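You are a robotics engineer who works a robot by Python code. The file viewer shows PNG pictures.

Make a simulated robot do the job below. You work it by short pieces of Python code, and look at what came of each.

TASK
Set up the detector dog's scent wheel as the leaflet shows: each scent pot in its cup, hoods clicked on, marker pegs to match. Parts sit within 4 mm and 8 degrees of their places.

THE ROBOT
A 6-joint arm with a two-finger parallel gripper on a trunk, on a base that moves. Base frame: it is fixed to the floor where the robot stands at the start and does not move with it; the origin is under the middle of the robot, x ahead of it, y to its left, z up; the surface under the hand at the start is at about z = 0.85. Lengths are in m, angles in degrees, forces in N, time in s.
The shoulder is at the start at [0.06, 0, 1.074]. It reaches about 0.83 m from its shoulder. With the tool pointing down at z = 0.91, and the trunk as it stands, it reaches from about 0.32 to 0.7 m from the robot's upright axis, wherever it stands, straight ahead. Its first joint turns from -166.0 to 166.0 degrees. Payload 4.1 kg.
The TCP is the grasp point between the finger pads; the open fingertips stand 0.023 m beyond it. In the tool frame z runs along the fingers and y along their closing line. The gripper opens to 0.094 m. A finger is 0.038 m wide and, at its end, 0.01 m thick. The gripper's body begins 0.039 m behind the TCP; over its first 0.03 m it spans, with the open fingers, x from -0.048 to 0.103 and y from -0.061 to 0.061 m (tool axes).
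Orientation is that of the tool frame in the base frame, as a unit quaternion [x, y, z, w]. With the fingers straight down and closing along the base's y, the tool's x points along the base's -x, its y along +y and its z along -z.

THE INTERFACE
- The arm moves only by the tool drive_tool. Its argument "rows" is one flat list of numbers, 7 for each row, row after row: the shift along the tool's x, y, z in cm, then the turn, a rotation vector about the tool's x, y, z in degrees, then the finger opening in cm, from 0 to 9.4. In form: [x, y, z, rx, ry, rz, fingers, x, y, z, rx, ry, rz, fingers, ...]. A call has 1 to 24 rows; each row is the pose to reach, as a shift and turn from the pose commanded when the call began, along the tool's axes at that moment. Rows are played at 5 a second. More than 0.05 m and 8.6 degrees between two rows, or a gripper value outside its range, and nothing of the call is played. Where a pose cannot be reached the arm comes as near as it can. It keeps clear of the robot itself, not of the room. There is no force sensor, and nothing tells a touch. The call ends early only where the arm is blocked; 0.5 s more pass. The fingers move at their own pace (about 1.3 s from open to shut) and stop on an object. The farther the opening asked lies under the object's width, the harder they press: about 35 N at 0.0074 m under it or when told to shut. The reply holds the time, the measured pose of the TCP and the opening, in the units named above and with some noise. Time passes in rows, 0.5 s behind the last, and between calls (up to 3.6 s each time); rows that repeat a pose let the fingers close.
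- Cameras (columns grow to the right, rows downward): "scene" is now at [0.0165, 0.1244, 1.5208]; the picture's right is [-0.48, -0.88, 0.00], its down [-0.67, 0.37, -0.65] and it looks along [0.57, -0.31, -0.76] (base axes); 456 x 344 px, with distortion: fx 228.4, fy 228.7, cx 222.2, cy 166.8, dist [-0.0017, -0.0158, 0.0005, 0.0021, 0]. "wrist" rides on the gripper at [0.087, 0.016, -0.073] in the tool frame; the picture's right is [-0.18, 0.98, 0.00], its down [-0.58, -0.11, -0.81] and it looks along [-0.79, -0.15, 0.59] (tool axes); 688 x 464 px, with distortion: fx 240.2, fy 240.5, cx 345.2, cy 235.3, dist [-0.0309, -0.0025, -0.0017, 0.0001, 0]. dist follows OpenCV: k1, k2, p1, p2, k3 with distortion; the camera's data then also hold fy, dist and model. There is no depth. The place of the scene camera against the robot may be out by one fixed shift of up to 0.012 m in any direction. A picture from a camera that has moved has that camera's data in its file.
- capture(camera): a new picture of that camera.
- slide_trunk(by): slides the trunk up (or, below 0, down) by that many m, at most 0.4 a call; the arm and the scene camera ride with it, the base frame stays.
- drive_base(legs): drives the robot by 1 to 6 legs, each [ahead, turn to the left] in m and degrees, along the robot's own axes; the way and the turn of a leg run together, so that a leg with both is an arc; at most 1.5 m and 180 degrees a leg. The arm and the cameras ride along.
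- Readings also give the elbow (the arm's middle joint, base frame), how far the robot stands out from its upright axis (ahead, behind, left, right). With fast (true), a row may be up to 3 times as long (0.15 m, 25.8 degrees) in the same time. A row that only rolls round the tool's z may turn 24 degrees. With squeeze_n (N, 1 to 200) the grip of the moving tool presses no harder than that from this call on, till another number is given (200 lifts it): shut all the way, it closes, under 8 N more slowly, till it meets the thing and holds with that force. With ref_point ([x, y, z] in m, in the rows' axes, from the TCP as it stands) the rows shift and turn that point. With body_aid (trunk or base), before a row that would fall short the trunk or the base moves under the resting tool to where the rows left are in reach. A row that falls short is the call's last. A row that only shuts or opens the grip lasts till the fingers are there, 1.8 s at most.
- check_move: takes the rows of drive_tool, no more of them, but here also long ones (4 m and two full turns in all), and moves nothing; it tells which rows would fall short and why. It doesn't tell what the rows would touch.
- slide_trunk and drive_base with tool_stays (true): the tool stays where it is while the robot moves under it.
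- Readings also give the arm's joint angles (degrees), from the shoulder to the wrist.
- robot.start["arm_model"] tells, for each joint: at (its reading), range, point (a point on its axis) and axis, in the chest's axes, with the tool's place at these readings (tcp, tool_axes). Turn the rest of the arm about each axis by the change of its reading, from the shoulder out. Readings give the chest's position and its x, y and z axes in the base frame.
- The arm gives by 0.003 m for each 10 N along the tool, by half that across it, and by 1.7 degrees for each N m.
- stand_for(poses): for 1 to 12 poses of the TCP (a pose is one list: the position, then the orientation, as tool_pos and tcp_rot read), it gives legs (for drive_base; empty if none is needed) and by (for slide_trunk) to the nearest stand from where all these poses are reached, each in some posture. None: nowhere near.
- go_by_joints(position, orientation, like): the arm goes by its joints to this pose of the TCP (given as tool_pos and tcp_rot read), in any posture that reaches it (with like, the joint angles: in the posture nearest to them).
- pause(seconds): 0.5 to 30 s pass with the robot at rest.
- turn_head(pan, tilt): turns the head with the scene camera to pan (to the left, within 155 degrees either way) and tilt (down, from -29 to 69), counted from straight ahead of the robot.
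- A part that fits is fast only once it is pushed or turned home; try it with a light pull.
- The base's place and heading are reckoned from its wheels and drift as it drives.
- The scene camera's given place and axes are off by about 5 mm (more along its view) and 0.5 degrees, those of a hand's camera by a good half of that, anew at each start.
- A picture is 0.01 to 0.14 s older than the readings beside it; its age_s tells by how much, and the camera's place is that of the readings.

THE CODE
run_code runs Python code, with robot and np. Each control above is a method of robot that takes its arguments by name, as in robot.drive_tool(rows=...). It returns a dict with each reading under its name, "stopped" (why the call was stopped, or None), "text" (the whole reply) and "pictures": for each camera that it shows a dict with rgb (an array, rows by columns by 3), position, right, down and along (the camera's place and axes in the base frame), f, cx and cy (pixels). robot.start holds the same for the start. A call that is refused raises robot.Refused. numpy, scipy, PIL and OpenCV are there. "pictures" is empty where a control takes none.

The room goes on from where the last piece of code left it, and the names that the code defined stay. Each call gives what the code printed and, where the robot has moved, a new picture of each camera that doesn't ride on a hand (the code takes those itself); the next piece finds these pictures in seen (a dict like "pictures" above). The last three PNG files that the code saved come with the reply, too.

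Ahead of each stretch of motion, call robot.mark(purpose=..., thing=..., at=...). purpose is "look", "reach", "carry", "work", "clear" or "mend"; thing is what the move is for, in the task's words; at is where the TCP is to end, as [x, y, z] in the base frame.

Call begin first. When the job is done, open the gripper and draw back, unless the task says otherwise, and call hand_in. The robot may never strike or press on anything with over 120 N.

Request:
begin()

```text
The code runs in /workdir/runs/start0.
t: 0.0
tool_pos: [0.2649, -0.3108, 1.1065]
tcp_rot: [0.0, 1.0, 0.0, 0.0]
opening: 0.094
joint angles: [56.5, 2.2, 0.0, 111.0, 0.0, 66.7, -56.5]
elbow: [0.0881, -0.0431, 1.3846]
trunk travel left (down, up): [-0.504, 0.086]
robot x, y, heading: [-0.001, 0.0017, -0.1]
stands out: [0.317, 0.255, 0.268, 0.371]
chest position: [0.0001, 0.0006, 1.0747]
chest axes: [[1.0, 0.0, 0.0], [0.0, 1.0, 0.0], [0.0, 0.0, 1.0]]
head pan, tilt: [-28.7, 49.7]
at 0 s; pictures: scene
```

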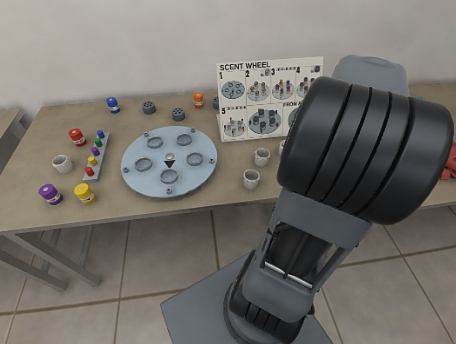

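```python
import numpy as np, cv2, json
from PIL import Image
s=robot.start
for k,v in s.items():
    if k!='pictures': print(k, v)
p=s['pictures']['scene']
print({k:v for k,v in p.items() if k!='rgb'})
r=robot.capture(camera='wrist')
print(r['text'])
w=r['pictures']['wrist']
print({k:v for k,v in w.items() if k!='rgb'})
Image.fromarray(w['rgb']).save('w0.png')
Image.fromarray(p['rgb']).resize((456*3,344*3),Image.LANCZOS).save('s0.png')
```

```text
stopped None
text t: 0.0
tool_pos: [0.2649, -0.3108, 1.1065]
tcp_rot: [0.0, 1.0, 0.0, 0.0]
opening: 0.094
joint angles: [56.5, 2.2, 0.0, 111.0, 0.0, 66.7, -56.5]
elbow: [0.0881, -0.0431, 1.3846]
trunk travel left (down, up): [-0.504, 0.086]
robot x, y, heading: [-0.001, 0.0017, -0.1]
stands out: [0.317, 0.255, 0.268, 0.371]
chest position: [0.0001, 0.0006, 1.0747]
chest axes: [[1.0, 0.0, 0.0], [0.0, 1.0, 0.0], [0.0, 0.0, 1.0]]
head pan, tilt: [-28.7, 49.7]
t 0.0
tool_pos [0.2649, -0.3108, 1.1065]
tcp_rot [0.0, 1.0, 0.0, 0.0]
opening 0.094
joint angles [56.5, 2.2, 0.0, 111.0, 0.0, 66.7, -56.5]
elbow [0.0881, -0.0431, 1.3846]
trunk travel left (down, up) [-0.504, 0.086]
robot x, y, heading [-0.001, 0.0017, -0.1]
stands out [0.317, 0.255, 0.268, 0.371]
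chest position [0.0001, 0.0006, 1.0747]
chest axes [[1.0, 0.0, 0.0], [0.0, 1.0, 0.0], [0.0, 0.0, 1.0]]
head pan, tilt [-28.7, 49.7]
arm_model {'at': [56.48, 2.22, 0.0, 111.05, 0.0, 66.74, -56.48], 'range': [[-164.0, 164.0], [-84.0, 118.0], [0.0, 0.0], [2.0, 147.0], [-164.0, 164.0], [-115.0, 115.0], [-172.0, 172.0]], 'point': [[0.06, 0.0, -0.1608], [0.06, 0.0, 0.0001], [0.062, -0.003, 0.0936], [0.0867, -0.0403, 0.3106], [0.1493, -0.1347, 0.3013], [0.2655, -0.3102, 0.2108], [0.2655, -0.3102, 0.1408]], 'axis': [[0.0, 0.0, -1.0], [0.8337, 0.5522, 0.0], [0.0, 0.0, 0.0], [0.8337, 0.5522, 0.0], [0.5073, -0.7659, -0.395], [0.8337, 0.5522, -0.0001], [-0.0001, 0.0, -1.0]], 'slides': [False, False, False, False, False, False, False], 'tcp': [0.2655, -0.3102, 0.0338], 'tool_axes': [[-1.0, 0.0, 0.0001], [0.0, 1.0, 0.0], [-0.0001, 0.0, -1.0]]}
{'position': array([0.0165, 0.1244, 1.5208]), 'right': array([-0.4804, -0.877 ,  0.    ]), 'down': array([-0.6685,  0.3662, -0.6473]), 'along': array([ 0.5677, -0.311 , -0.7623]), 'f': 228.4, 'cx': 222.2, 'cy': 166.8, 'fy': 228.7, 'dist': array([-0.0017, -0.0158,  0.0005,  0.0021,  0.    ]), 'model': 'radial', 'age_s': 0.036}
taken
{'position': array([ 0.1776, -0.293 ,  1.1817]), 'right': array([ 1.828e-01,  9.831e-01, -8.000e-04]), 'down': array([ 0.5803, -0.1073,  0.8073]), 'along': array([ 0.7936, -0.148 , -0.5901]), 'f': 240.2, 'cx': 345.2, 'cy': 235.3, 'fy': 240.5, 'dist': array([-0.0309, -0.0025, -0.0017,  0.0001,  0.    ]), 'model': 'radial', 'age_s': 0.034}
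at 0 s; pictures: w0.png, s0.png
```

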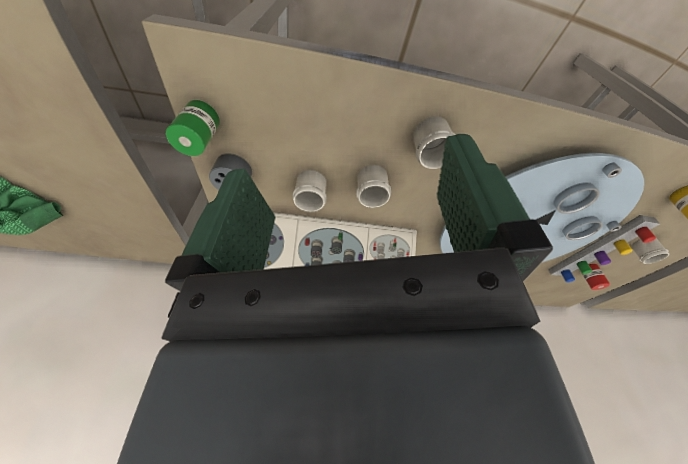

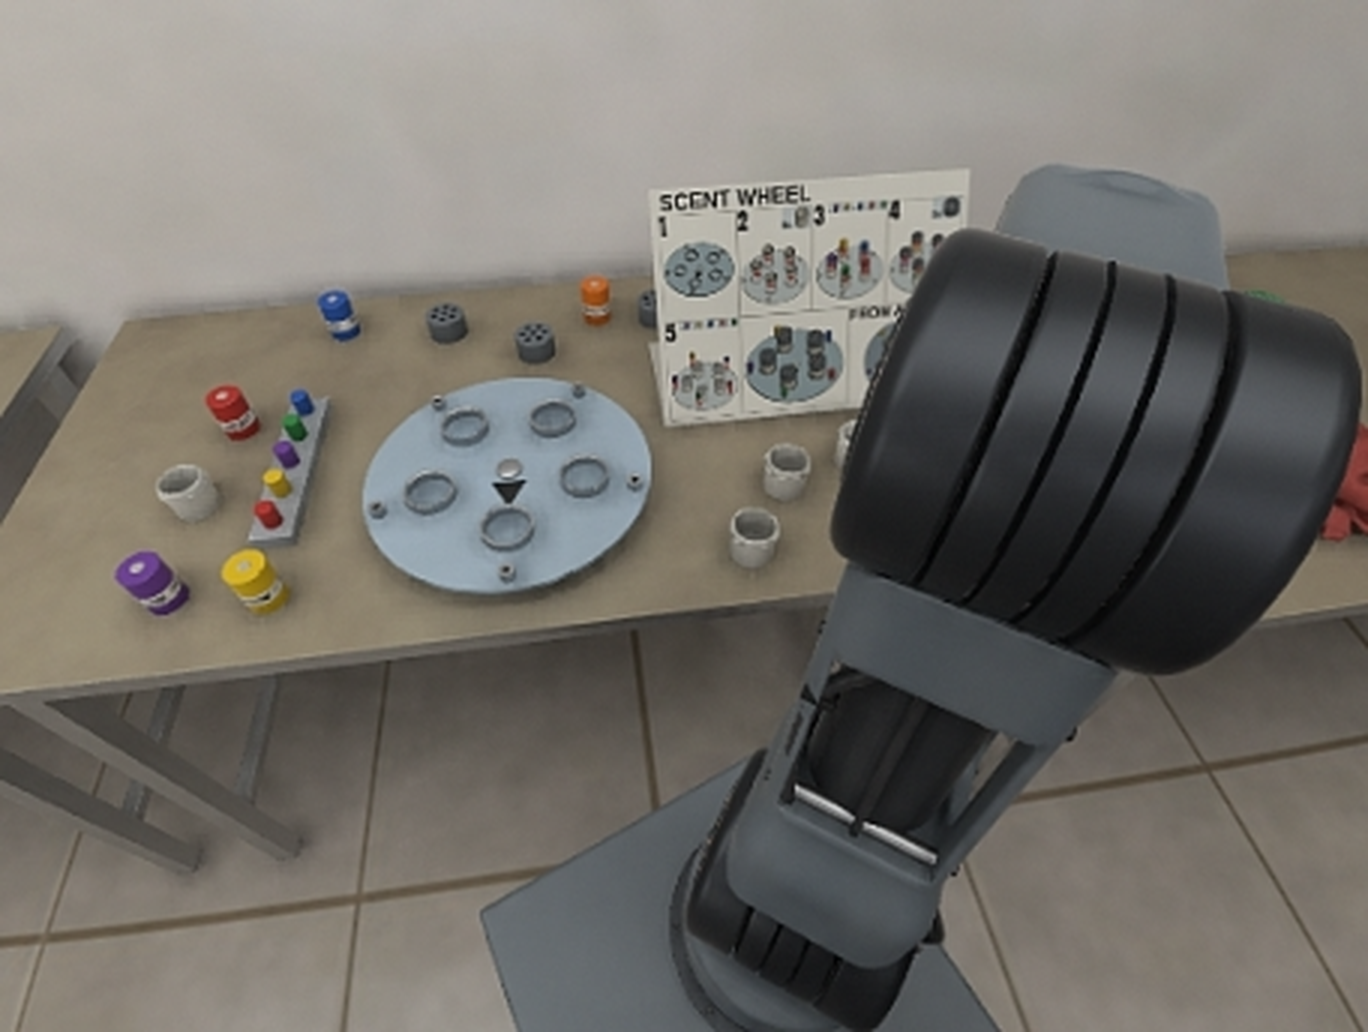

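```python
from scipy.spatial.transform import Rotation as Rot
def K(p): return np.array([[p['f'],0,p['cx']],[0,p['fy'],p['cy']],[0,0,1.]])
def Rc(p): return np.array([p['right'],p['down'],p['along']]).T
def ray(p,uv):
    uv=np.array(uv,float).reshape(-1,1,2)
    n=cv2.undistortPointsIter(uv,K(p),np.array(p['dist'],float),None,None,(3,50,1e-10)).reshape(-1,2)
    d=np.c_[n,np.ones(len(n))]@Rc(p).T
    return d/np.linalg.norm(d,axis=1)[:,None]
def hit(p,uv,z):
    d=ray(p,uv); o=np.array(p['position'])
    P=o+d*((z-o[2])/d[:,2])[:,None]
    return P if np.ndim(uv)>1 else P[0]
def proj(p,P):
    P0=np.array(P,float); Q=(P0.reshape(-1,3)-p['position'])@Rc(p)
    x=Q[:,0]/Q[:,2]; y=Q[:,1]/Q[:,2]; k1,k2,p1,p2,k3=p['dist']; r2=x*x+y*y
    f=1+k1*r2+k2*r2*r2+k3*r2**3
    u=(x*f+2*p1*x*y+p2*(r2+2*x*x))*p['f']+p['cx']; v=(y*f+p1*(r2+2*y*y)+2*p2*x*y)*p['fy']+p['cy']
    bad=(Q[:,2]<=0)|(r2>4.5); u[bad]=-1e4; v[bad]=-1e4
    return np.c_[u,v].reshape(P0.shape[:-1]+(2,))
def cap(cam,n=6):
    ps=[robot.capture(camera=cam)['pictures'][cam] for i in range(n)]
    q=dict(ps[-1]); q['rgb']=np.mean([a['rgb'].astype(float) for a in ps],0).round().astype(np.uint8)
    for k in ['position','right','down','along']: q[k]=np.mean([a[k] for a in ps],0)
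    return q
def crop(p,x0,y0,x1,y1,s,name,flip=False,grid=0):
    im=cv2.resize(p['rgb'][y0:y1,x0:x1],None,fx=s,fy=s,interpolation=cv2.INTER_CUBIC)
    if grid:
        for x in range((x0//grid+1)*grid,x1,grid):
            X=int((x-x0+.5)*s); cv2.line(im,(X,0),(X,8),(255,255,0),1); cv2.putText(im,str(x),(X-12,20),0,.4,(255,255,0),1)
        for y in range((y0//grid+1)*grid,y1,grid):
            Y=int((y-y0+.5)*s); cv2.line(im,(0,Y),(8,Y),(255,255,0),1); cv2.putText(im,str(y),(10,Y+4),0,.4,(255,255,0),1)
    if flip: im=im[::-1,::-1]
    Image.fromarray(im).save(name)
def ortho(p,z,xr,yr,res,name=None,grid=0.05):
    xs=np.arange(xr[1],xr[0],-res); ys=np.arange(yr[1],yr[0],-res)
    X,Y=np.meshgrid(xs,ys,indexing='ij')
    uv=proj(p,np.stack([X,Y,np.full_like(X,z)],-1)).astype(np.float32)
    im=cv2.remap(p['rgb'],uv[...,0],uv[...,1],cv2.INTER_CUBIC)
    if name:
        if grid:
            for x in np.arange(np.ceil(xr[0]/grid)*grid,xr[1],grid):
                r=int((xr[1]-x)/res); cv2.line(im,(0,r),(12,r),(255,255,0),1); cv2.putText(im,'%.2f'%x,(14,r+4),0,.4,(255,255,0),1)
                for y in np.arange(np.ceil(yr[0]/grid)*grid,yr[1],grid):
                    c=int((yr[1]-y)/res); cv2.circle(im,(c,r),1,(255,255,0),-1)
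            for y in np.arange(np.ceil(yr[0]/grid)*grid,yr[1],grid):
                c=int((yr[1]-y)/res); cv2.putText(im,'%.2f'%y,(c-16,14),0,.35,(255,255,0),1)
        Image.fromarray(im).save(name)
    return im
S0=cap('scene',10); W0=cap('wrist',10)
crop(S0,205,45,335,150,9,'a.png')
crop(S0,20,80,300,215,5,'b.png',grid=20)
ortho(S0,0.85,(0.1,1.0),(-0.7,0.6),0.001,'c.png')
```

```text
at 0 s; pictures: a.png, b.png, c.png
```

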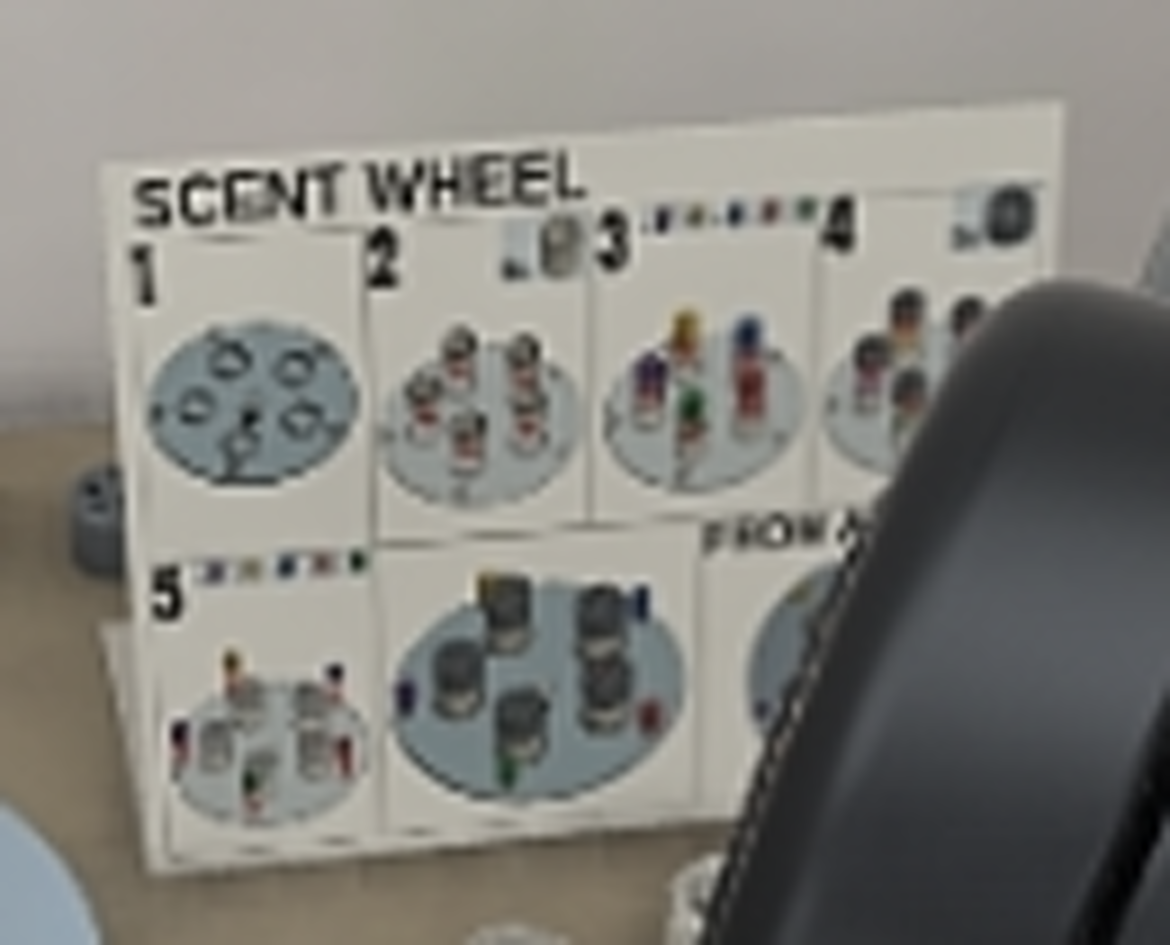

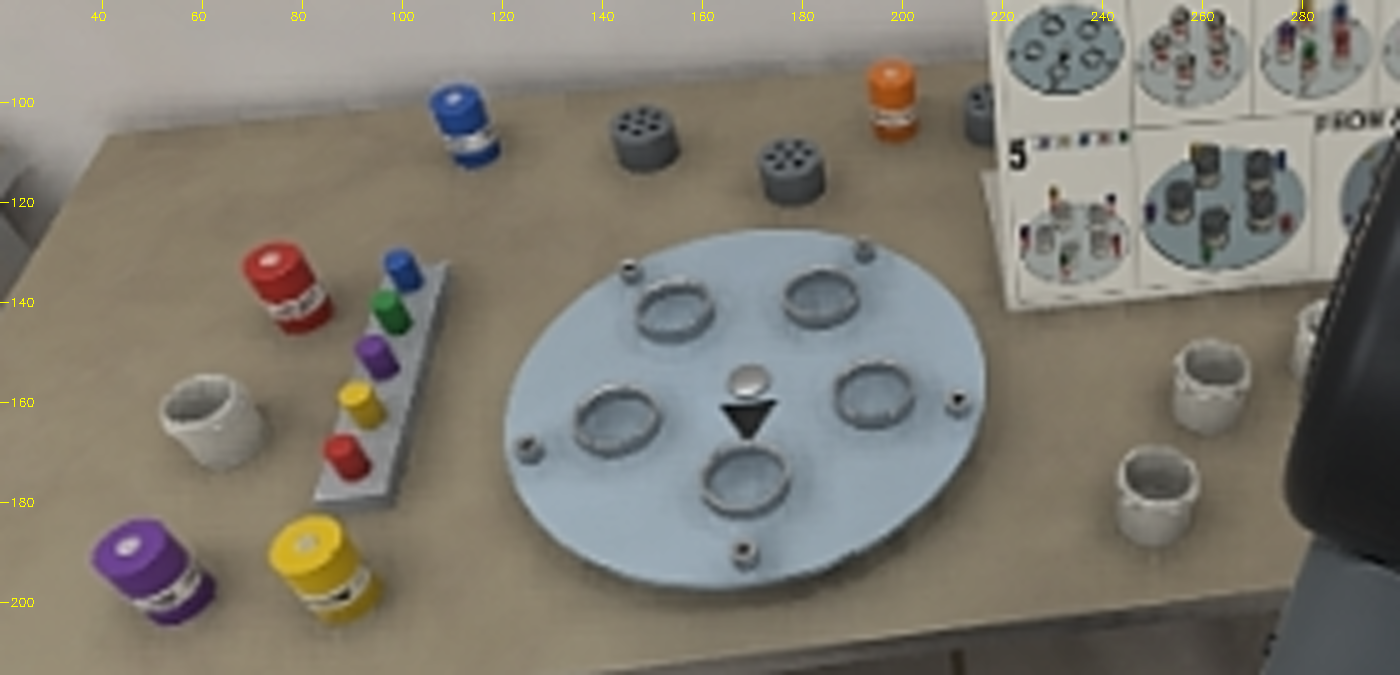

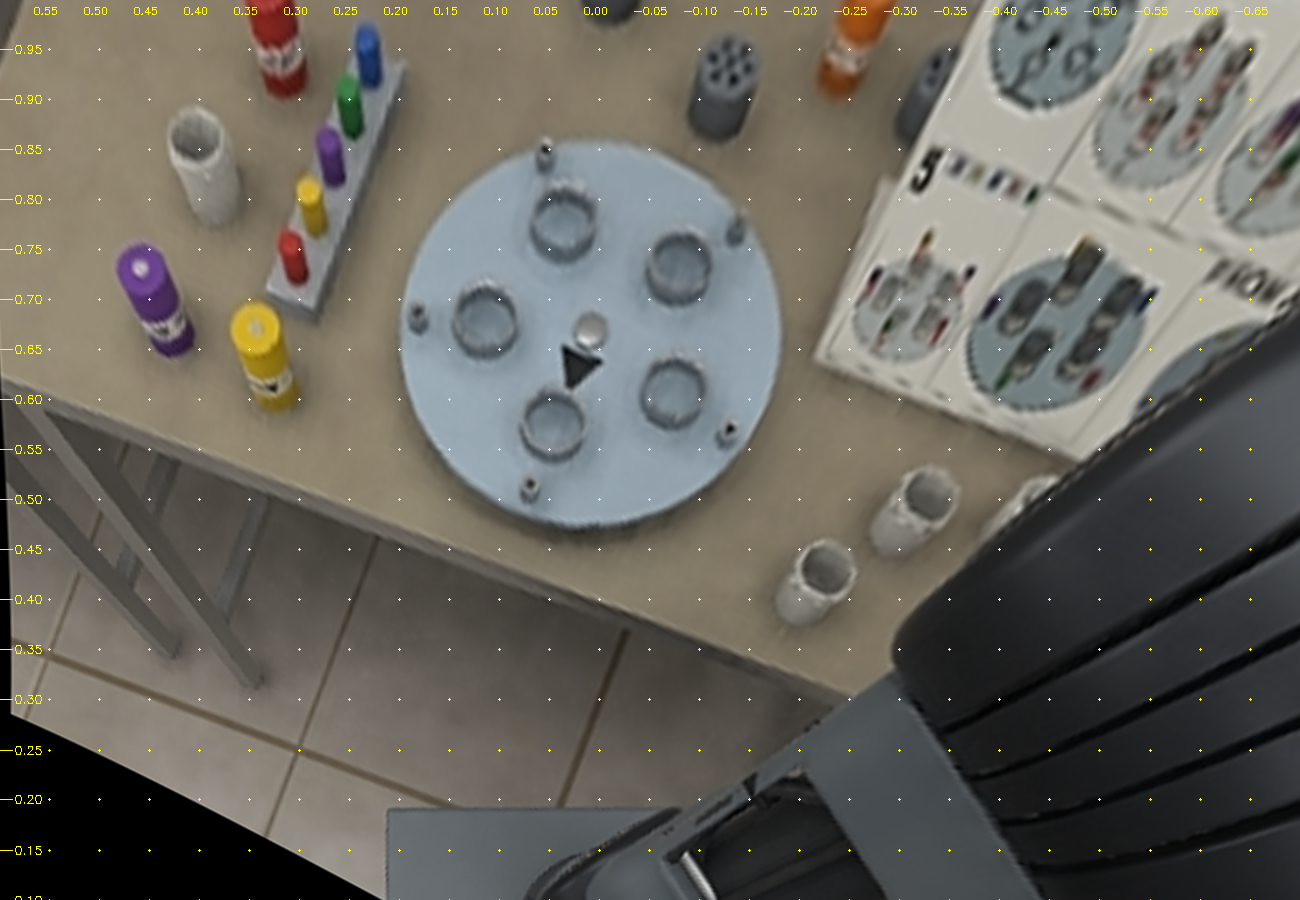

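```python
crop(W0,150,80,480,290,4,'a.png',flip=True)
crop(W0,480,130,688,300,6,'b.png',flip=True)
ortho(W0,0.85,(0.0,1.0),(-1.0,0.4),0.001,'c.png')
print(W0['position'])
```

```text
[ 0.1776 -0.293   1.1817]
at 0 s; pictures: a.png, b.png, c.png
```

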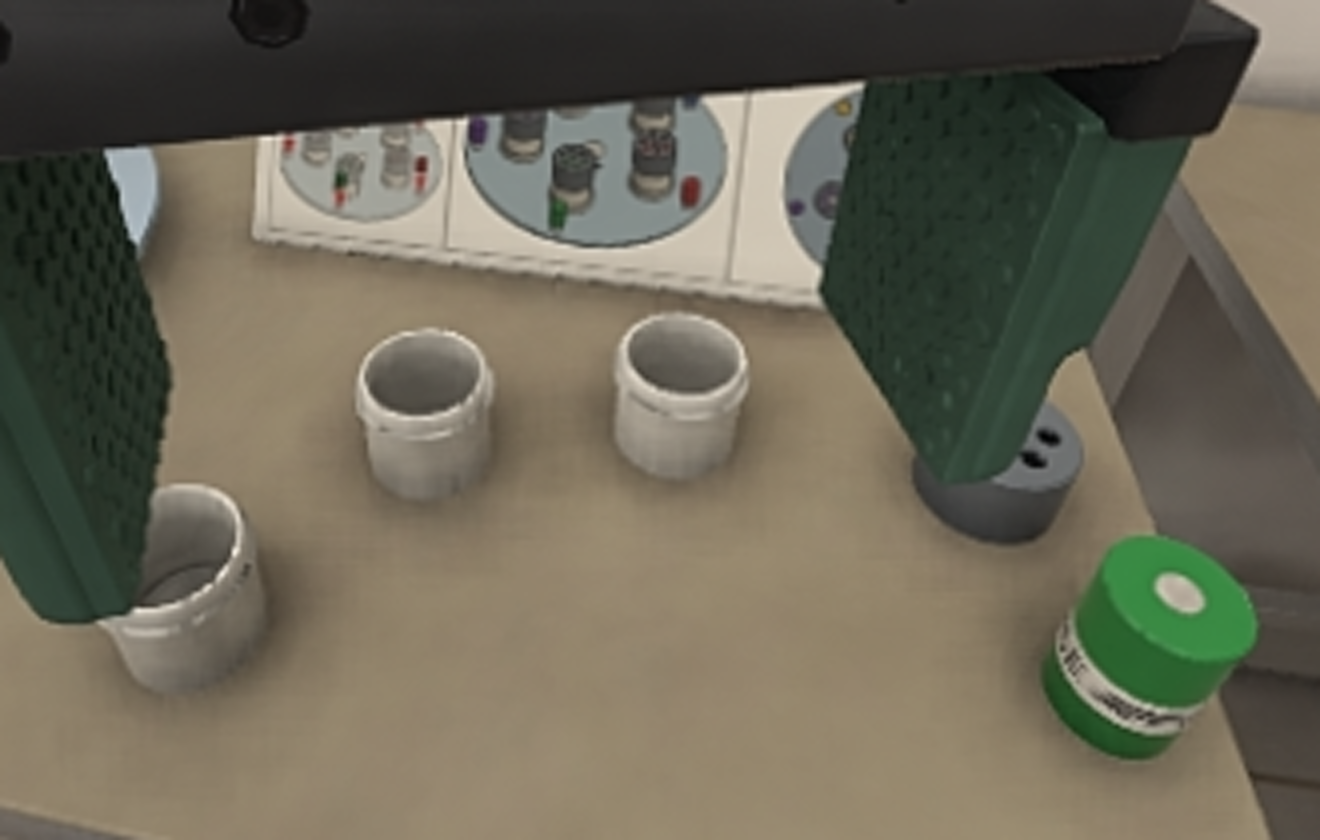

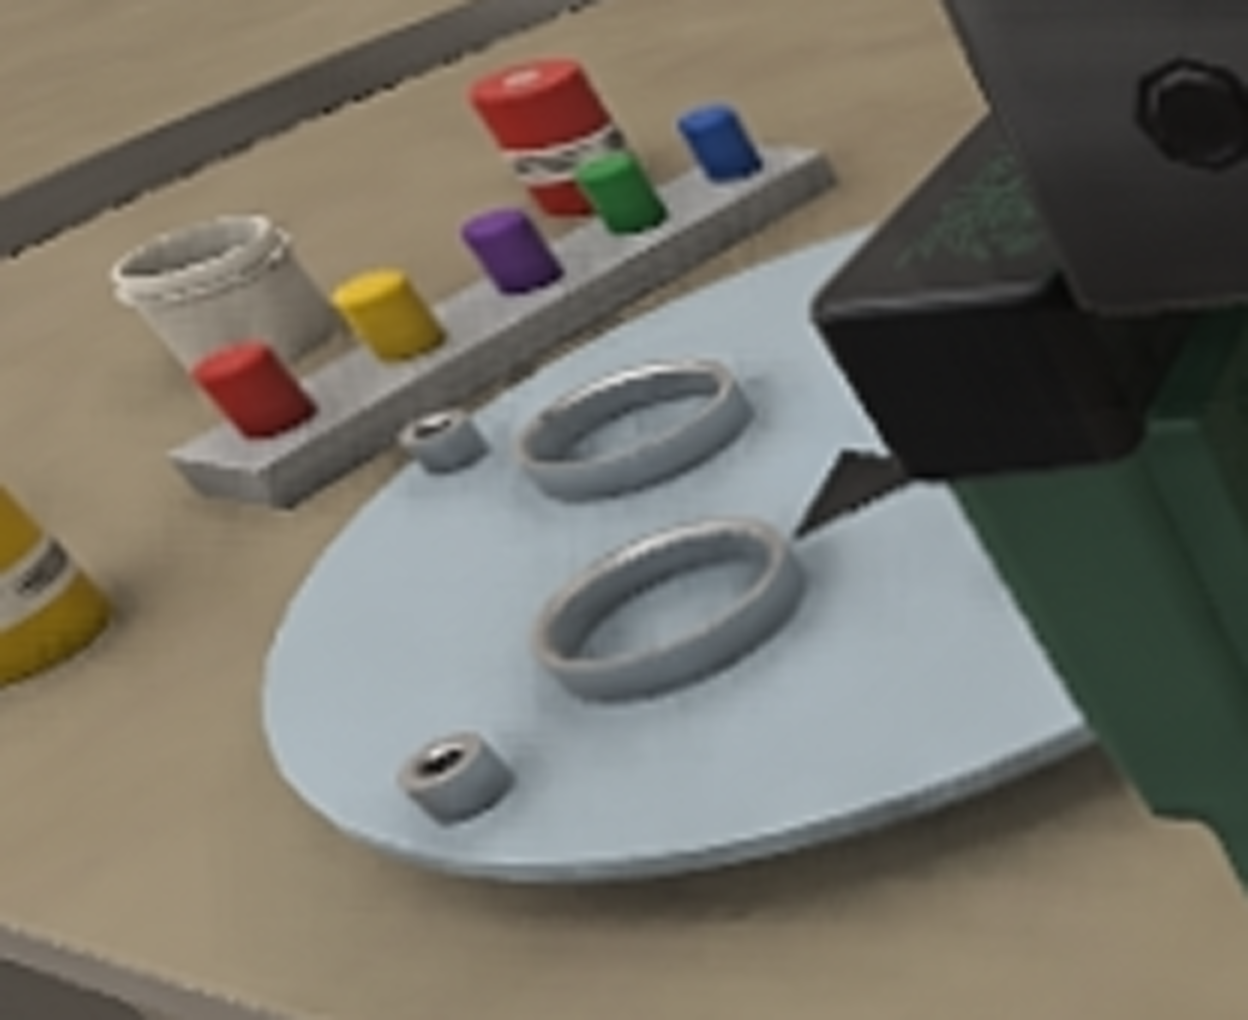

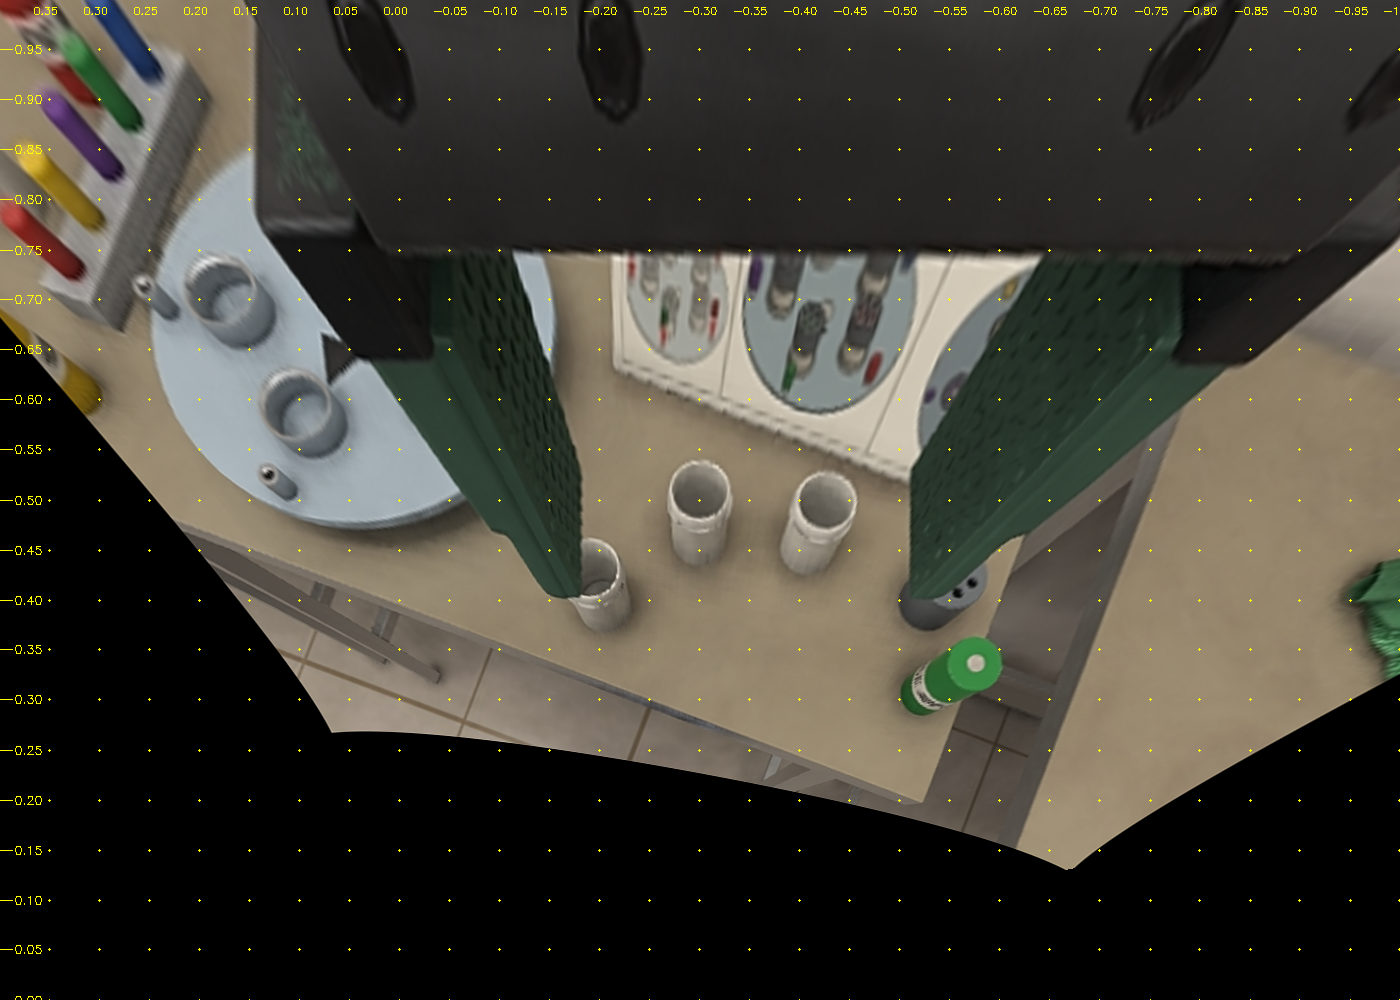

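```python
crop(S0,150,230,350,344,6,'a.png',grid=20)
crop(S0,0,90,160,344,4,'b.png',grid=20)
e=hit(S0,[[0,231],[100,221.5],[200,208],[275,197]],0.85); print(e)
e2=hit(W0,[[143,22],[300,43],[500,86],[660,129]],0.85); print(e2)
ang=np.radians(-20.7); V=np.array([np.cos(ang),np.sin(ang),0]); U=np.array([-np.sin(ang),np.cos(ang),0])
uv=lambda P: np.round([np.dot(P,U),np.dot(P,V),P[2]],3)
for P in list(e)+list(e2): print(uv(P))
print('leaflet bl',uv(hit(S0,[221.5,141.5],0.85)))
for z in [1.0,1.05,1.1,1.15]: print(z,uv(hit(S0,[216.3,63],z)),uv(hit(S0,[323,56.2],z)))
print('back edge',uv(hit(S0,[42,106.5],0.85)),uv(hit(S0,[200,92],0.85)))
for z in [0.87,0.914,0.95]: print(hit(S0,[[223,300],[228,280],[230,330],[252,250]],z))
for z in [0.3,0.4,0.5,0.6]: print(hit(S0,[[160.5,304],[250,252],[172,343]],z))
```

```text
[[ 0.62197876  0.59880029  0.85      ]
 [ 0.50312684  0.30634066  0.85      ]
 [ 0.39351652  0.00254205  0.85      ]
 [ 0.30822174 -0.24367246  0.85      ]]
[[ 0.19914996 -0.52086299  0.85      ]
 [ 0.2535358  -0.35931156  0.85      ]
 [ 0.34159013 -0.12162475  0.85      ]
 [ 0.44186796  0.15028982  0.85      ]]
[0.78 0.37 0.85]
[0.464 0.362 0.85 ]
[0.141 0.367 0.85 ]
[-0.119  0.374  0.85 ]
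[-0.417  0.37   0.85 ]
[-0.246  0.364  0.85 ]
[0.007 0.363 0.85 ]
[0.297 0.36  0.85 ]
leaflet bl [0.026 0.676 0.85 ]
1.0 [-0.003  1.071  1.   ] [-0.55  1.07  1.  ]
1.05 [0.009 0.965 1.05 ] [-0.486  0.964  1.05 ]
1.1 [0.021 0.86  1.1  ] [-0.421  0.859  1.1  ]
1.15 [0.033 0.754 1.15 ] [-0.356  0.753  1.15 ]
back edge [0.89  1.058 0.85 ] [0.088 1.071 0.85 ]
[[ 0.11722263  0.06739651  0.87      ]
 [ 0.15153078  0.03336016  0.87      ]
 [ 0.05518056  0.08310174  0.87      ]
 [ 0.18748518 -0.06605317  0.87      ]]
[[ 0.11041287  0.07125047  0.914     ]
 [ 0.14240147  0.03951528  0.914     ]
 [ 0.0525654   0.08589388  0.914     ]
 [ 0.17592502 -0.0531768   0.914     ]]
[[ 0.10484124  0.0744037   0.95      ]
 [ 0.13493203  0.04455129  0.95      ]
 [ 0.05042572  0.08817835  0.95      ]
 [ 0.16646672 -0.04264159  0.95      ]]
[[ 0.32997776  0.2815352   0.3       ]
 [ 0.33342087 -0.21759429  0.3       ]
 [ 0.16690819  0.28733464  0.3       ]]
[[ 0.3042997   0.2686637   0.4       ]
 [ 0.30746077 -0.18958034  0.4       ]
 [ 0.15458773  0.2739881   0.4       ]]
[[ 0.27862164  0.25579221  0.5       ]
 [ 0.28150067 -0.16156639  0.5       ]
 [ 0.14226727  0.26064155  0.5       ]]
[[ 0.25294358  0.24292071  0.6       ]
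 [ 0.25554058 -0.13355244  0.6       ]
 [ 0.12994681  0.247295    0.6       ]]
at 0 s; pictures: a.png, b.png
```

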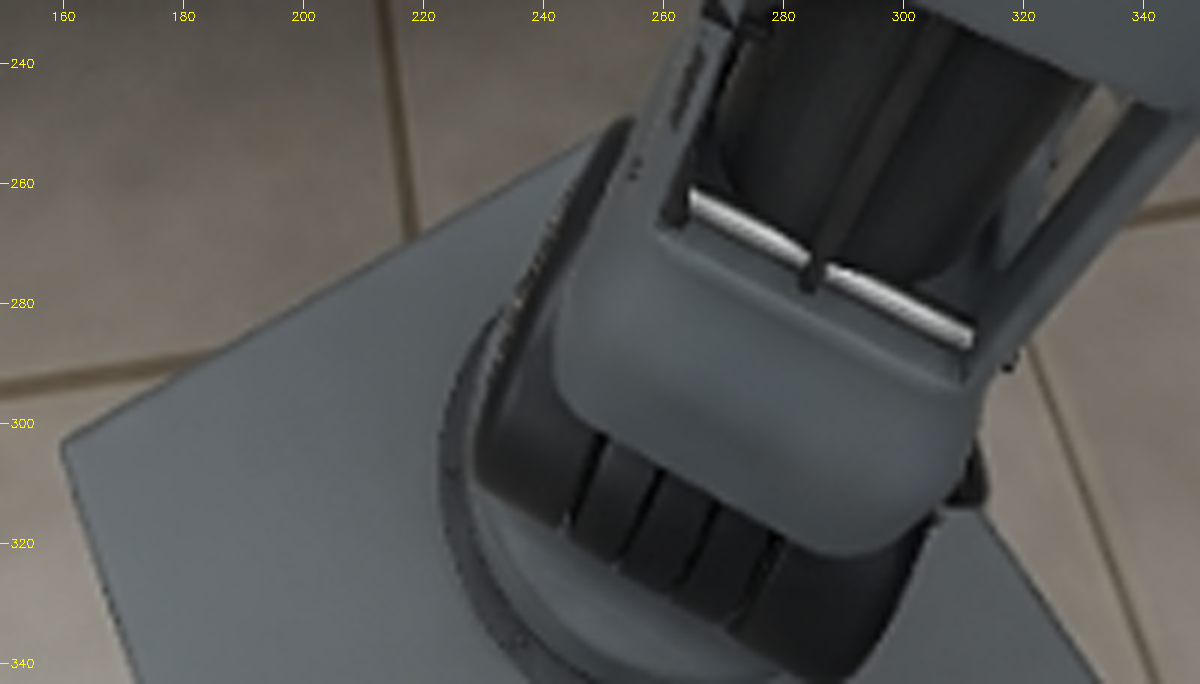

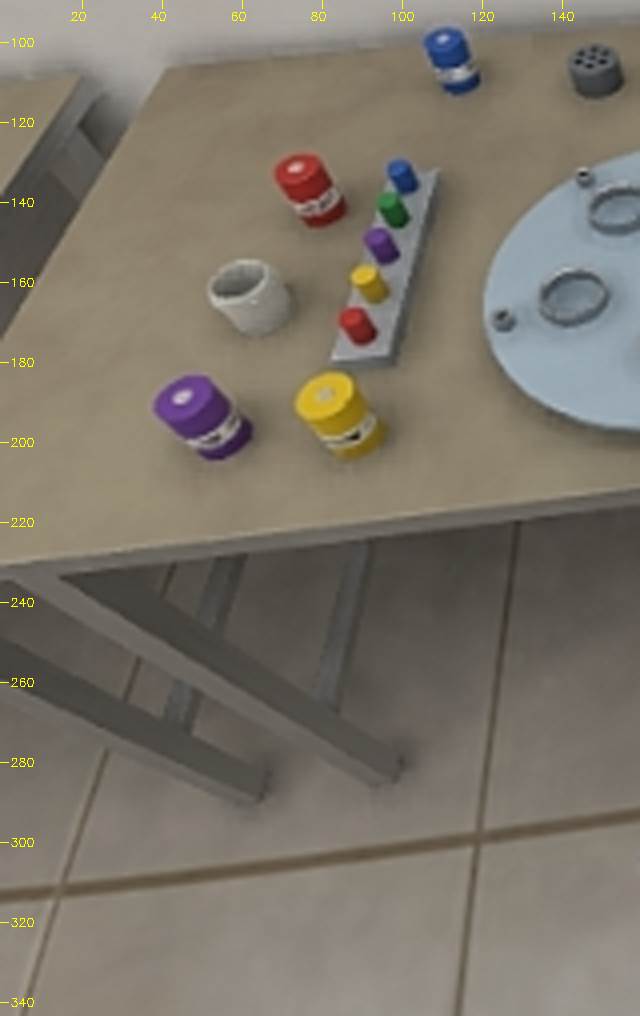

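```python
for z in [0.2,0.3,0.4,0.5,0.85]: print(z,hit(S0,[[160.5,304],[172,343],[313,314],[332,343]],z).round(3).tolist())
am=robot.start['arm_model']
AT=np.array(am['at']); PT=np.array(am['point']); AX=np.array(am['axis']); 
T0=np.array(am['tcp']); R0=np.array(am['tool_axes']).T
def fk(q,all=False):
    R=np.eye(3); t=np.zeros(3); pts=[]
    for i in range(7):
        pts.append(R@PT[i]+t)
        if np.linalg.norm(AX[i])<.5: continue
        Ri=Rot.from_rotvec(AX[i]/np.linalg.norm(AX[i])*np.radians(q[i]-AT[i])).as_matrix()
        t=R@(PT[i]-Ri@PT[i])+t; R=R@Ri
    return (R@T0+t,R@R0,np.array(pts)) if all else (R@T0+t,R@R0)
print(fk([0,0,0,0,0,0,0],True))
for P in [[1.07,0.14,0.89],[0.88,-0.33,0.88],[0.49,0.06,0.93]]:
    print(robot.stand_for(poses=[P+[0,1,0,0]])['text'])
```

```text
0.2 [[0.356, 0.294, 0.2], [0.179, 0.301, 0.2], [-0.045, -0.349, 0.2], [-0.176, -0.346, 0.2]]
0.3 [[0.33, 0.282, 0.3], [0.167, 0.287, 0.3], [-0.041, -0.314, 0.3], [-0.161, -0.31, 0.3]]
0.4 [[0.304, 0.269, 0.4], [0.155, 0.274, 0.4], [-0.036, -0.278, 0.4], [-0.147, -0.274, 0.4]]
0.5 [[0.279, 0.256, 0.5], [0.142, 0.261, 0.5], [-0.031, -0.242, 0.5], [-0.132, -0.239, 0.5]]
0.85 [[0.189, 0.211, 0.85], [0.099, 0.214, 0.85], [-0.015, -0.116, 0.85], [-0.081, -0.114, 0.85]]
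(array([6.00212473e-02, 3.47000969e-05, 8.26083006e-01]), array([[ 9.99999987e-01,  1.46224275e-04, -1.19313296e-04],
       [-1.46227004e-04,  9.99999989e-01, -2.28624744e-05],
       [ 1.19309952e-04,  2.28799207e-05,  9.99999998e-01]]), array([[ 6.00000000e-02,  0.00000000e+00, -1.60800000e-01],
       [ 6.00000000e-02,  0.00000000e+00,  1.00000000e-04],
       [ 5.99809557e-02,  1.08006227e-05,  9.36694903e-02],
       [ 9.62783187e-02,  5.14414484e-06,  3.12239574e-01],
       [ 6.00727944e-02,  6.80686844e-05,  4.19969635e-01],
       [ 6.00569305e-02,  3.29087732e-05,  6.49083010e-01],
       [ 6.00447138e-02,  3.71448170e-05,  7.19083009e-01]]))
legs: [[0.0, 23.2], [0.5712, 0.0], [0.0, -23.2]]
by: -0.2
legs: [[0.0, -21.8], [0.4039, 0.0], [0.0, 21.8]]
by: -0.2
legs: []
by: 0.0
at 0 s; pictures: scene
```

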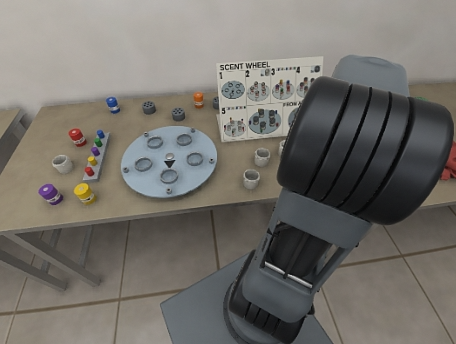

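```python
def tri(obs):
    A=np.zeros((3,3)); b=np.zeros(3)
    for p,px in obs:
        d=ray(p,px)[0]; M=np.eye(3)-np.outer(d,d); A+=M; b+=M@p['position']
    P=np.linalg.solve(A,b)
    return P,[np.round(proj(p,P)-px,1) for p,px in obs]
fa=lambda X,Y:[480-(X+.5)/4-.5,290-(Y+.5)/4-.5]
fb=lambda X,Y:[688-(X+.5)/6-.5,300-(Y+.5)/6-.5]
sb=lambda X,Y:[20+(X+.5)/5-.5,80+(Y+.5)/5-.5]
for n,a,b in [('cupB rim',fa(425,373),sb(1212,368)),('cupA rim',fa(172,548),sb(1158,474)),('cupD',fb(200,255),sb(202,402)),
  ('ring0',fb(665,595),sb(745,477)),('ring1',fb(630,415),sb(616,416)),('sock0',fb(440,760),sb(743,548)),('sock1',fb(433,427),sb(526,444)),
  ('pegR',fb(237,362),sb(342,447)),('pegY',fb(373,290),sb(358,393)),('pegB',fb(708,120),sb(400,260)),('red',fb(522,80),sb(272,260)),('arrowtip',fb(797,540),sb(748,440))]:
    P,e=tri([(W0,a),(S0,b)]); print(n,P.round(4),uv(P),e)
a=robot.capture(camera='wrist'); b=robot.capture(camera='wrist')
print(np.std(a['pictures']['wrist']['rgb'].astype(float)-b['pictures']['wrist']['rgb']), a.keys())
print(robot.mark.__doc__)
```

```text
cupB rim [ 0.474  -0.3     0.8865] [-0.113  0.549  0.887] [array([-0.1,  0.8]), array([0. , 0.4])]
cupA rim [ 0.4029 -0.2042  0.8904] [-0.049  0.449  0.89 ] [array([-0.2,  2.2]), array([0.2, 0.8])]
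cupD [0.8017 0.3833 0.8941] [0.642 0.614 0.894] [array([-0.2,  0.4]), array([0.1, 0.3])]
ring0 [0.54   0.0514 0.8931] [0.239 0.487 0.893] [array([-0.2,  0.5]), array([0.1, 0.3])]
ring1 [0.6383 0.1149 0.8943] [0.333 0.556 0.894] [array([-0.2,  0.5]), array([0. , 0.3])]
sock0 [0.48   0.0738 0.8965] [0.239 0.423 0.896] [array([-0.4,  1.2]), array([0.1, 0.5])]
sock1 [0.6403 0.179  0.8969] [0.394 0.536 0.897] [array([-0.2,  0.6]), array([0.1, 0.3])]
pegR [0.7066 0.2969 0.8929] [0.527 0.556 0.893] [array([-0.1,  0.2]), array([0. , 0.1])]
pegY [0.7541 0.2786 0.8935] [0.527 0.607 0.894] [array([-0.2,  0.6]), array([0.1, 0.4])]
pegB [0.8972 0.2251 0.8926] [0.528 0.76  0.893] [array([-0.2,  0.5]), array([0. , 0.4])]
red [0.9216 0.3142 0.9117] [0.62  0.751 0.912] [array([-0.2,  0.4]), array([0. , 0.3])]
arrowtip [0.5778 0.0371 0.8819] [0.239 0.527 0.882] [array([-0.5,  1.8]), array([0.1, 0.9])]
2.084021169357098 dict_keys(['stopped', 'text', 'taken', 'pictures'])
None
at 0 s; pictures: none, as the robot has not moved
```

```python
from scipy.spatial.transform import Slerp
RD=np.diag([-1.,1,-1])
def ori(yaw,tilt=0): return Rot.from_euler('z',yaw,degrees=True).as_matrix()@Rot.from_euler('y',-tilt,degrees=True).as_matrix()@RD
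def UV(u,v,z): return u*U+v*V+np.array([0,0,z])
class C: pass
C.P=np.array([0.2655,-0.3100,1.1080]); C.R=RD.copy(); C.g=9.4; LOG=[]; C.last=robot.start
def plan(wps,T=0.4):
    # wps: (P,R or None,grip or None,speed)
    Ps=[C.P]; Rs=[C.R]; gs=[C.g]; ts=[0.]
    for P,R,g,v in wps:
        P=np.array(P,float); R=Rs[-1] if R is None else R; g=gs[-1] if g is None else g
        rv=Rot.from_matrix(Rs[-1].T@R).as_rotvec(); a=np.degrees(np.linalg.norm(rv))
        dt=max(np.linalg.norm(P-Ps[-1])/v,a/40.,0.02)
        Ps.append(P); Rs.append(R); gs.append(g); ts.append(ts[-1]+dt)
    tot=ts[-1]+T; n=int(np.ceil(tot/0.2-1e-6)); tt=np.arange(1,n+1)*tot/n
    sl=Slerp(ts,Rot.from_matrix(Rs)); Ps=np.array(Ps); out=[]
    for t in tt:
        w=np.clip(t-np.linspace(0,T,21),0,ts[-1])
        out.append((np.array([np.interp(w,ts,Ps[:,k]).mean() for k in range(3)]),sl(w).mean().as_matrix(),float(np.interp(w,ts,gs).mean())))
    return out
def rows_of(path):
    r=[]
    for P,R,g in path: r+=list(C.R.T@(P-C.P)*100)+list(np.degrees(Rot.from_matrix(C.R.T@R).as_rotvec()))+[min(9.4,max(0,g))]
    return [round(float(x),4) for x in r]
def report(r):
    C.last=r; Pm=np.array(r['tool_pos']); Rm=Rot.from_quat(r['tcp_rot']).as_matrix()
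    LOG.append((C.P.copy(),C.R.copy(),r))
    print('t',r['t'],'stop',r['stopped'],'cmd',C.P.round(4),'err mm',((Pm-C.P)*1000).round(1),'rot',np.degrees(Rot.from_matrix(Rm@C.R.T).as_rotvec()).round(2),'open',r['opening'],'q',r['joint angles'],'chest',r['chest position'])
def play(path,**kw):
    while path:
        part,path=path[:24],path[24:]
        r=robot.drive_tool(rows=rows_of(part),**kw)
        C.P,C.R,C.g=part[-1][0].copy(),part[-1][1].copy(),part[-1][2]
        report(r)
        if r['stopped'] or np.linalg.norm(np.array(r['tool_pos'])-C.P)>0.012:
            print(r['text']); raise RuntimeError('stopped')
    return r
def check(path):
    k=max(1,int(np.ceil(len(path)/24))); sub=path[::-1][::k][::-1]
    return robot.check_move(rows=rows_of(sub))['text']
def go(wps,T=0.4,**kw): return play(plan(wps,T),**kw)
def grip(g,**kw): return play([(C.P,C.R,g)],**kw)
def wcap(n=5):
    p=cap('wrist',n); p['P']=C.P.copy(); p['R']=C.R.copy(); p['r']=C.last; return p
path=plan([(UV(-0.205,0.55,1.08),ori(-20.7,35),None,0.2)])
print(len(path),check(path))
robot.mark(purpose='look',thing='leaflet, on the way to the first cup',at=path[-1][0].tolist())
r=play(path); print(r['text'], r['pictures'].keys())
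W1=wcap(8)
crop(W1,0,0,688,300,2,'a.png',flip=True)
crop(W1,200,30,500,270,5,'b.png',flip=True)
```

```text
8 every row is in reach
t 2.0 stop None cmd [ 0.442  -0.3862  1.08  ] err mm [-1.8  1.6  0.2] rot [-0.11  0.25  0.12] open 0.094 q [50.4, 19.6, 0.0, 99.2, 30.1, 33.8, -51.0] chest [0.0002, 0.0005, 1.0747]
t: 2.0
tool_pos: [0.4402, -0.3846, 1.0802]
tcp_rot: [0.17, 0.939, -0.055, 0.294]
opening: 0.094
joint angles: [50.4, 19.6, 0.0, 99.2, 30.1, 33.8, -51.0]
elbow: [0.1477, -0.1061, 1.3554]
joints allow a turn about the tool's z of: [220.0, -120.0]
trunk travel left (down, up): [-0.504, 0.086]
robot x, y, heading: [-0.001, 0.0017, -0.1]
stands out: [0.488, 0.255, 0.268, 0.448]
chest position: [0.0002, 0.0005, 1.0747]
chest axes: [[1.0, 0.0, -0.0001], [0.0, 1.0, 0.0001], [0.0001, -0.0001, 1.0]]
head pan, tilt: [-28.7, 49.7] dict_keys([])
at 2 s; pictures: scene, a.png, b.png
```

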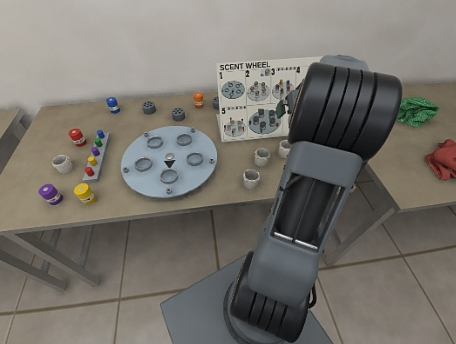

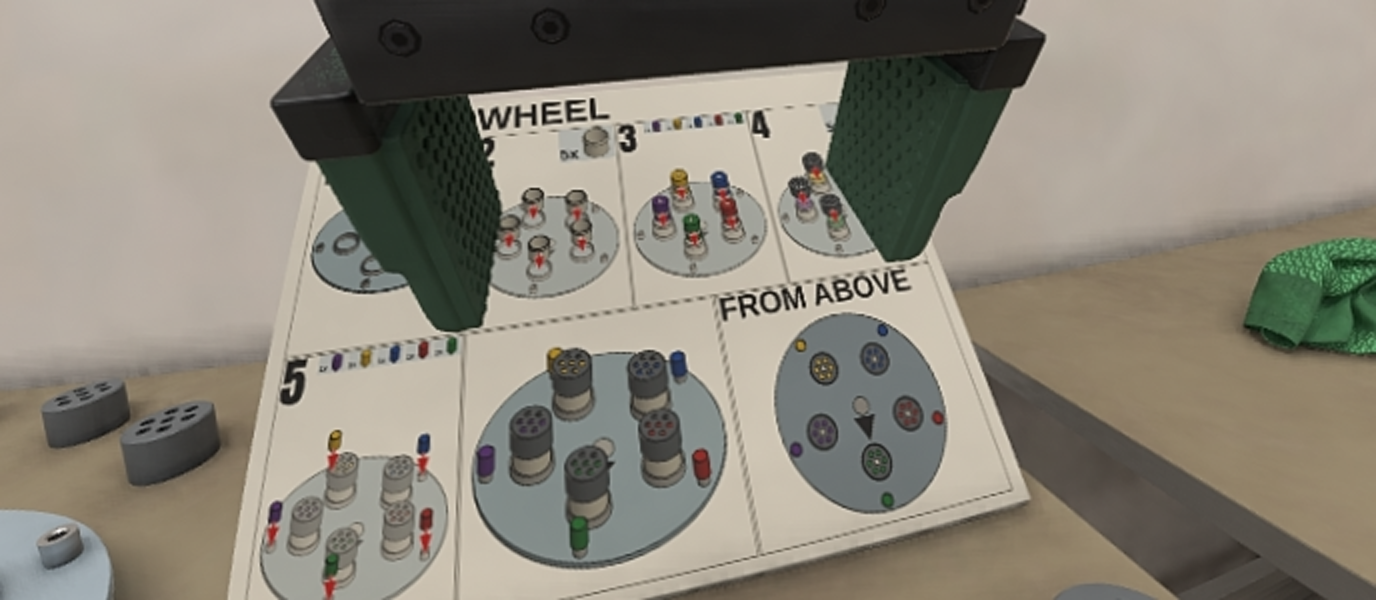

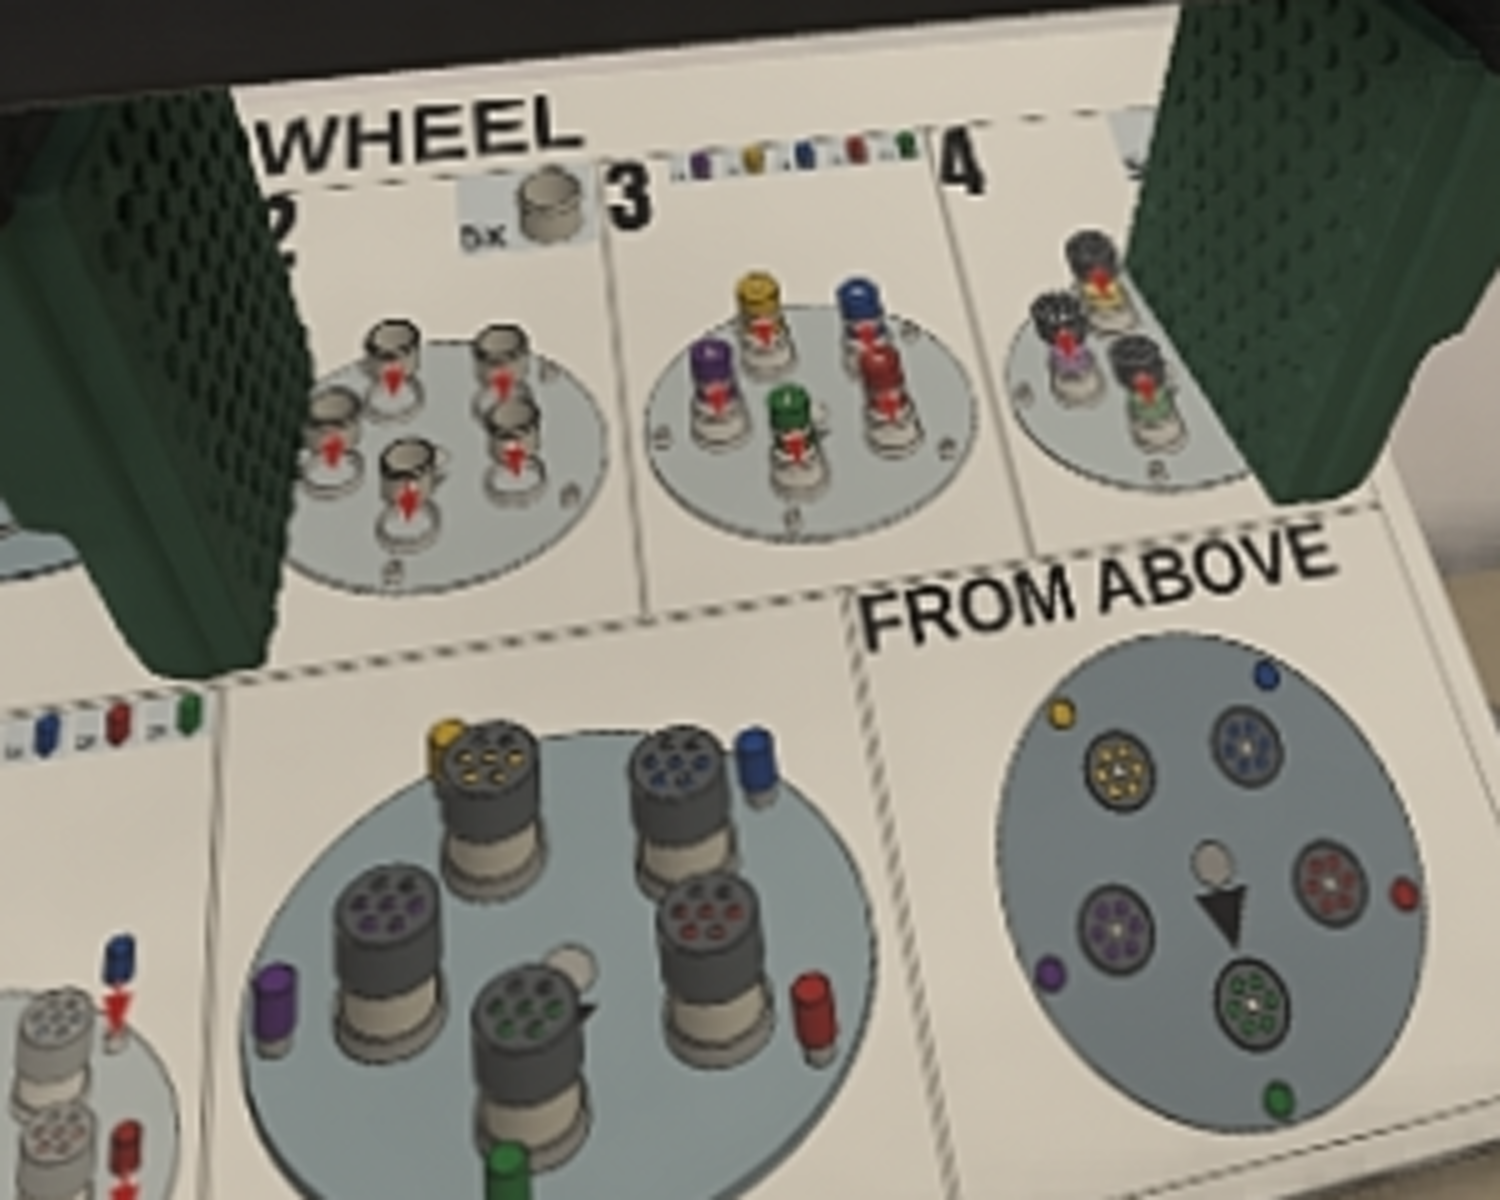

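```python
W0['P']=np.array([0.2655,-0.3100,1.1080]); W0['R']=RD.copy(); W0['r']=robot.start
def poses(p):
    r=p['r']; Pm=np.array(r['tool_pos']); Rm=Rot.from_quat(r['tcp_rot']).as_matrix()
    Pf,Rf=fk(r['joint angles']); A=np.array(r['chest axes']).T; Pf=A@Pf+r['chest position']; Rf=A@Rf
    for n,P,R in [('cmd',p['P'],p['R']),('meas',Pm,Rm),('fk',Pf,Rf)]:
        print(n,P.round(4),'cam in tool',(R.T@(p['position']-P)*1000).round(1),Rot.from_matrix(R.T@Rc(p)).as_rotvec(degrees=True).round(2))
poses(W0); poses(W1)
crop(W0,270,150,410,230,10,'a.png',grid=10)
```

```text
cmd [ 0.2655 -0.31    1.108 ] cam in tool [ 87.9  17.  -73.7] [-38.88 -46.85  92.2 ]
meas [ 0.2649 -0.3108  1.1065] cam in tool [ 87.3  17.8 -75.2] [-38.88 -46.85  92.2 ]
fk [ 0.2657 -0.31    1.1089] cam in tool [ 88.   16.8 -72.9] [-38.9  -46.74  92.26]
cmd [ 0.442  -0.3862  1.08  ] cam in tool [ 87.8  17.  -74.1] [-38.41 -46.55  92.14]
meas [ 0.4402 -0.3846  1.0802] cam in tool [ 86.3  16.4 -72.3] [-38.58 -46.72  92.32]
fk [ 0.4421 -0.3836  1.0806] cam in tool [ 87.8  14.6 -72.7] [-38.76 -46.7   92.34]
at 2 s; pictures: a.png
```

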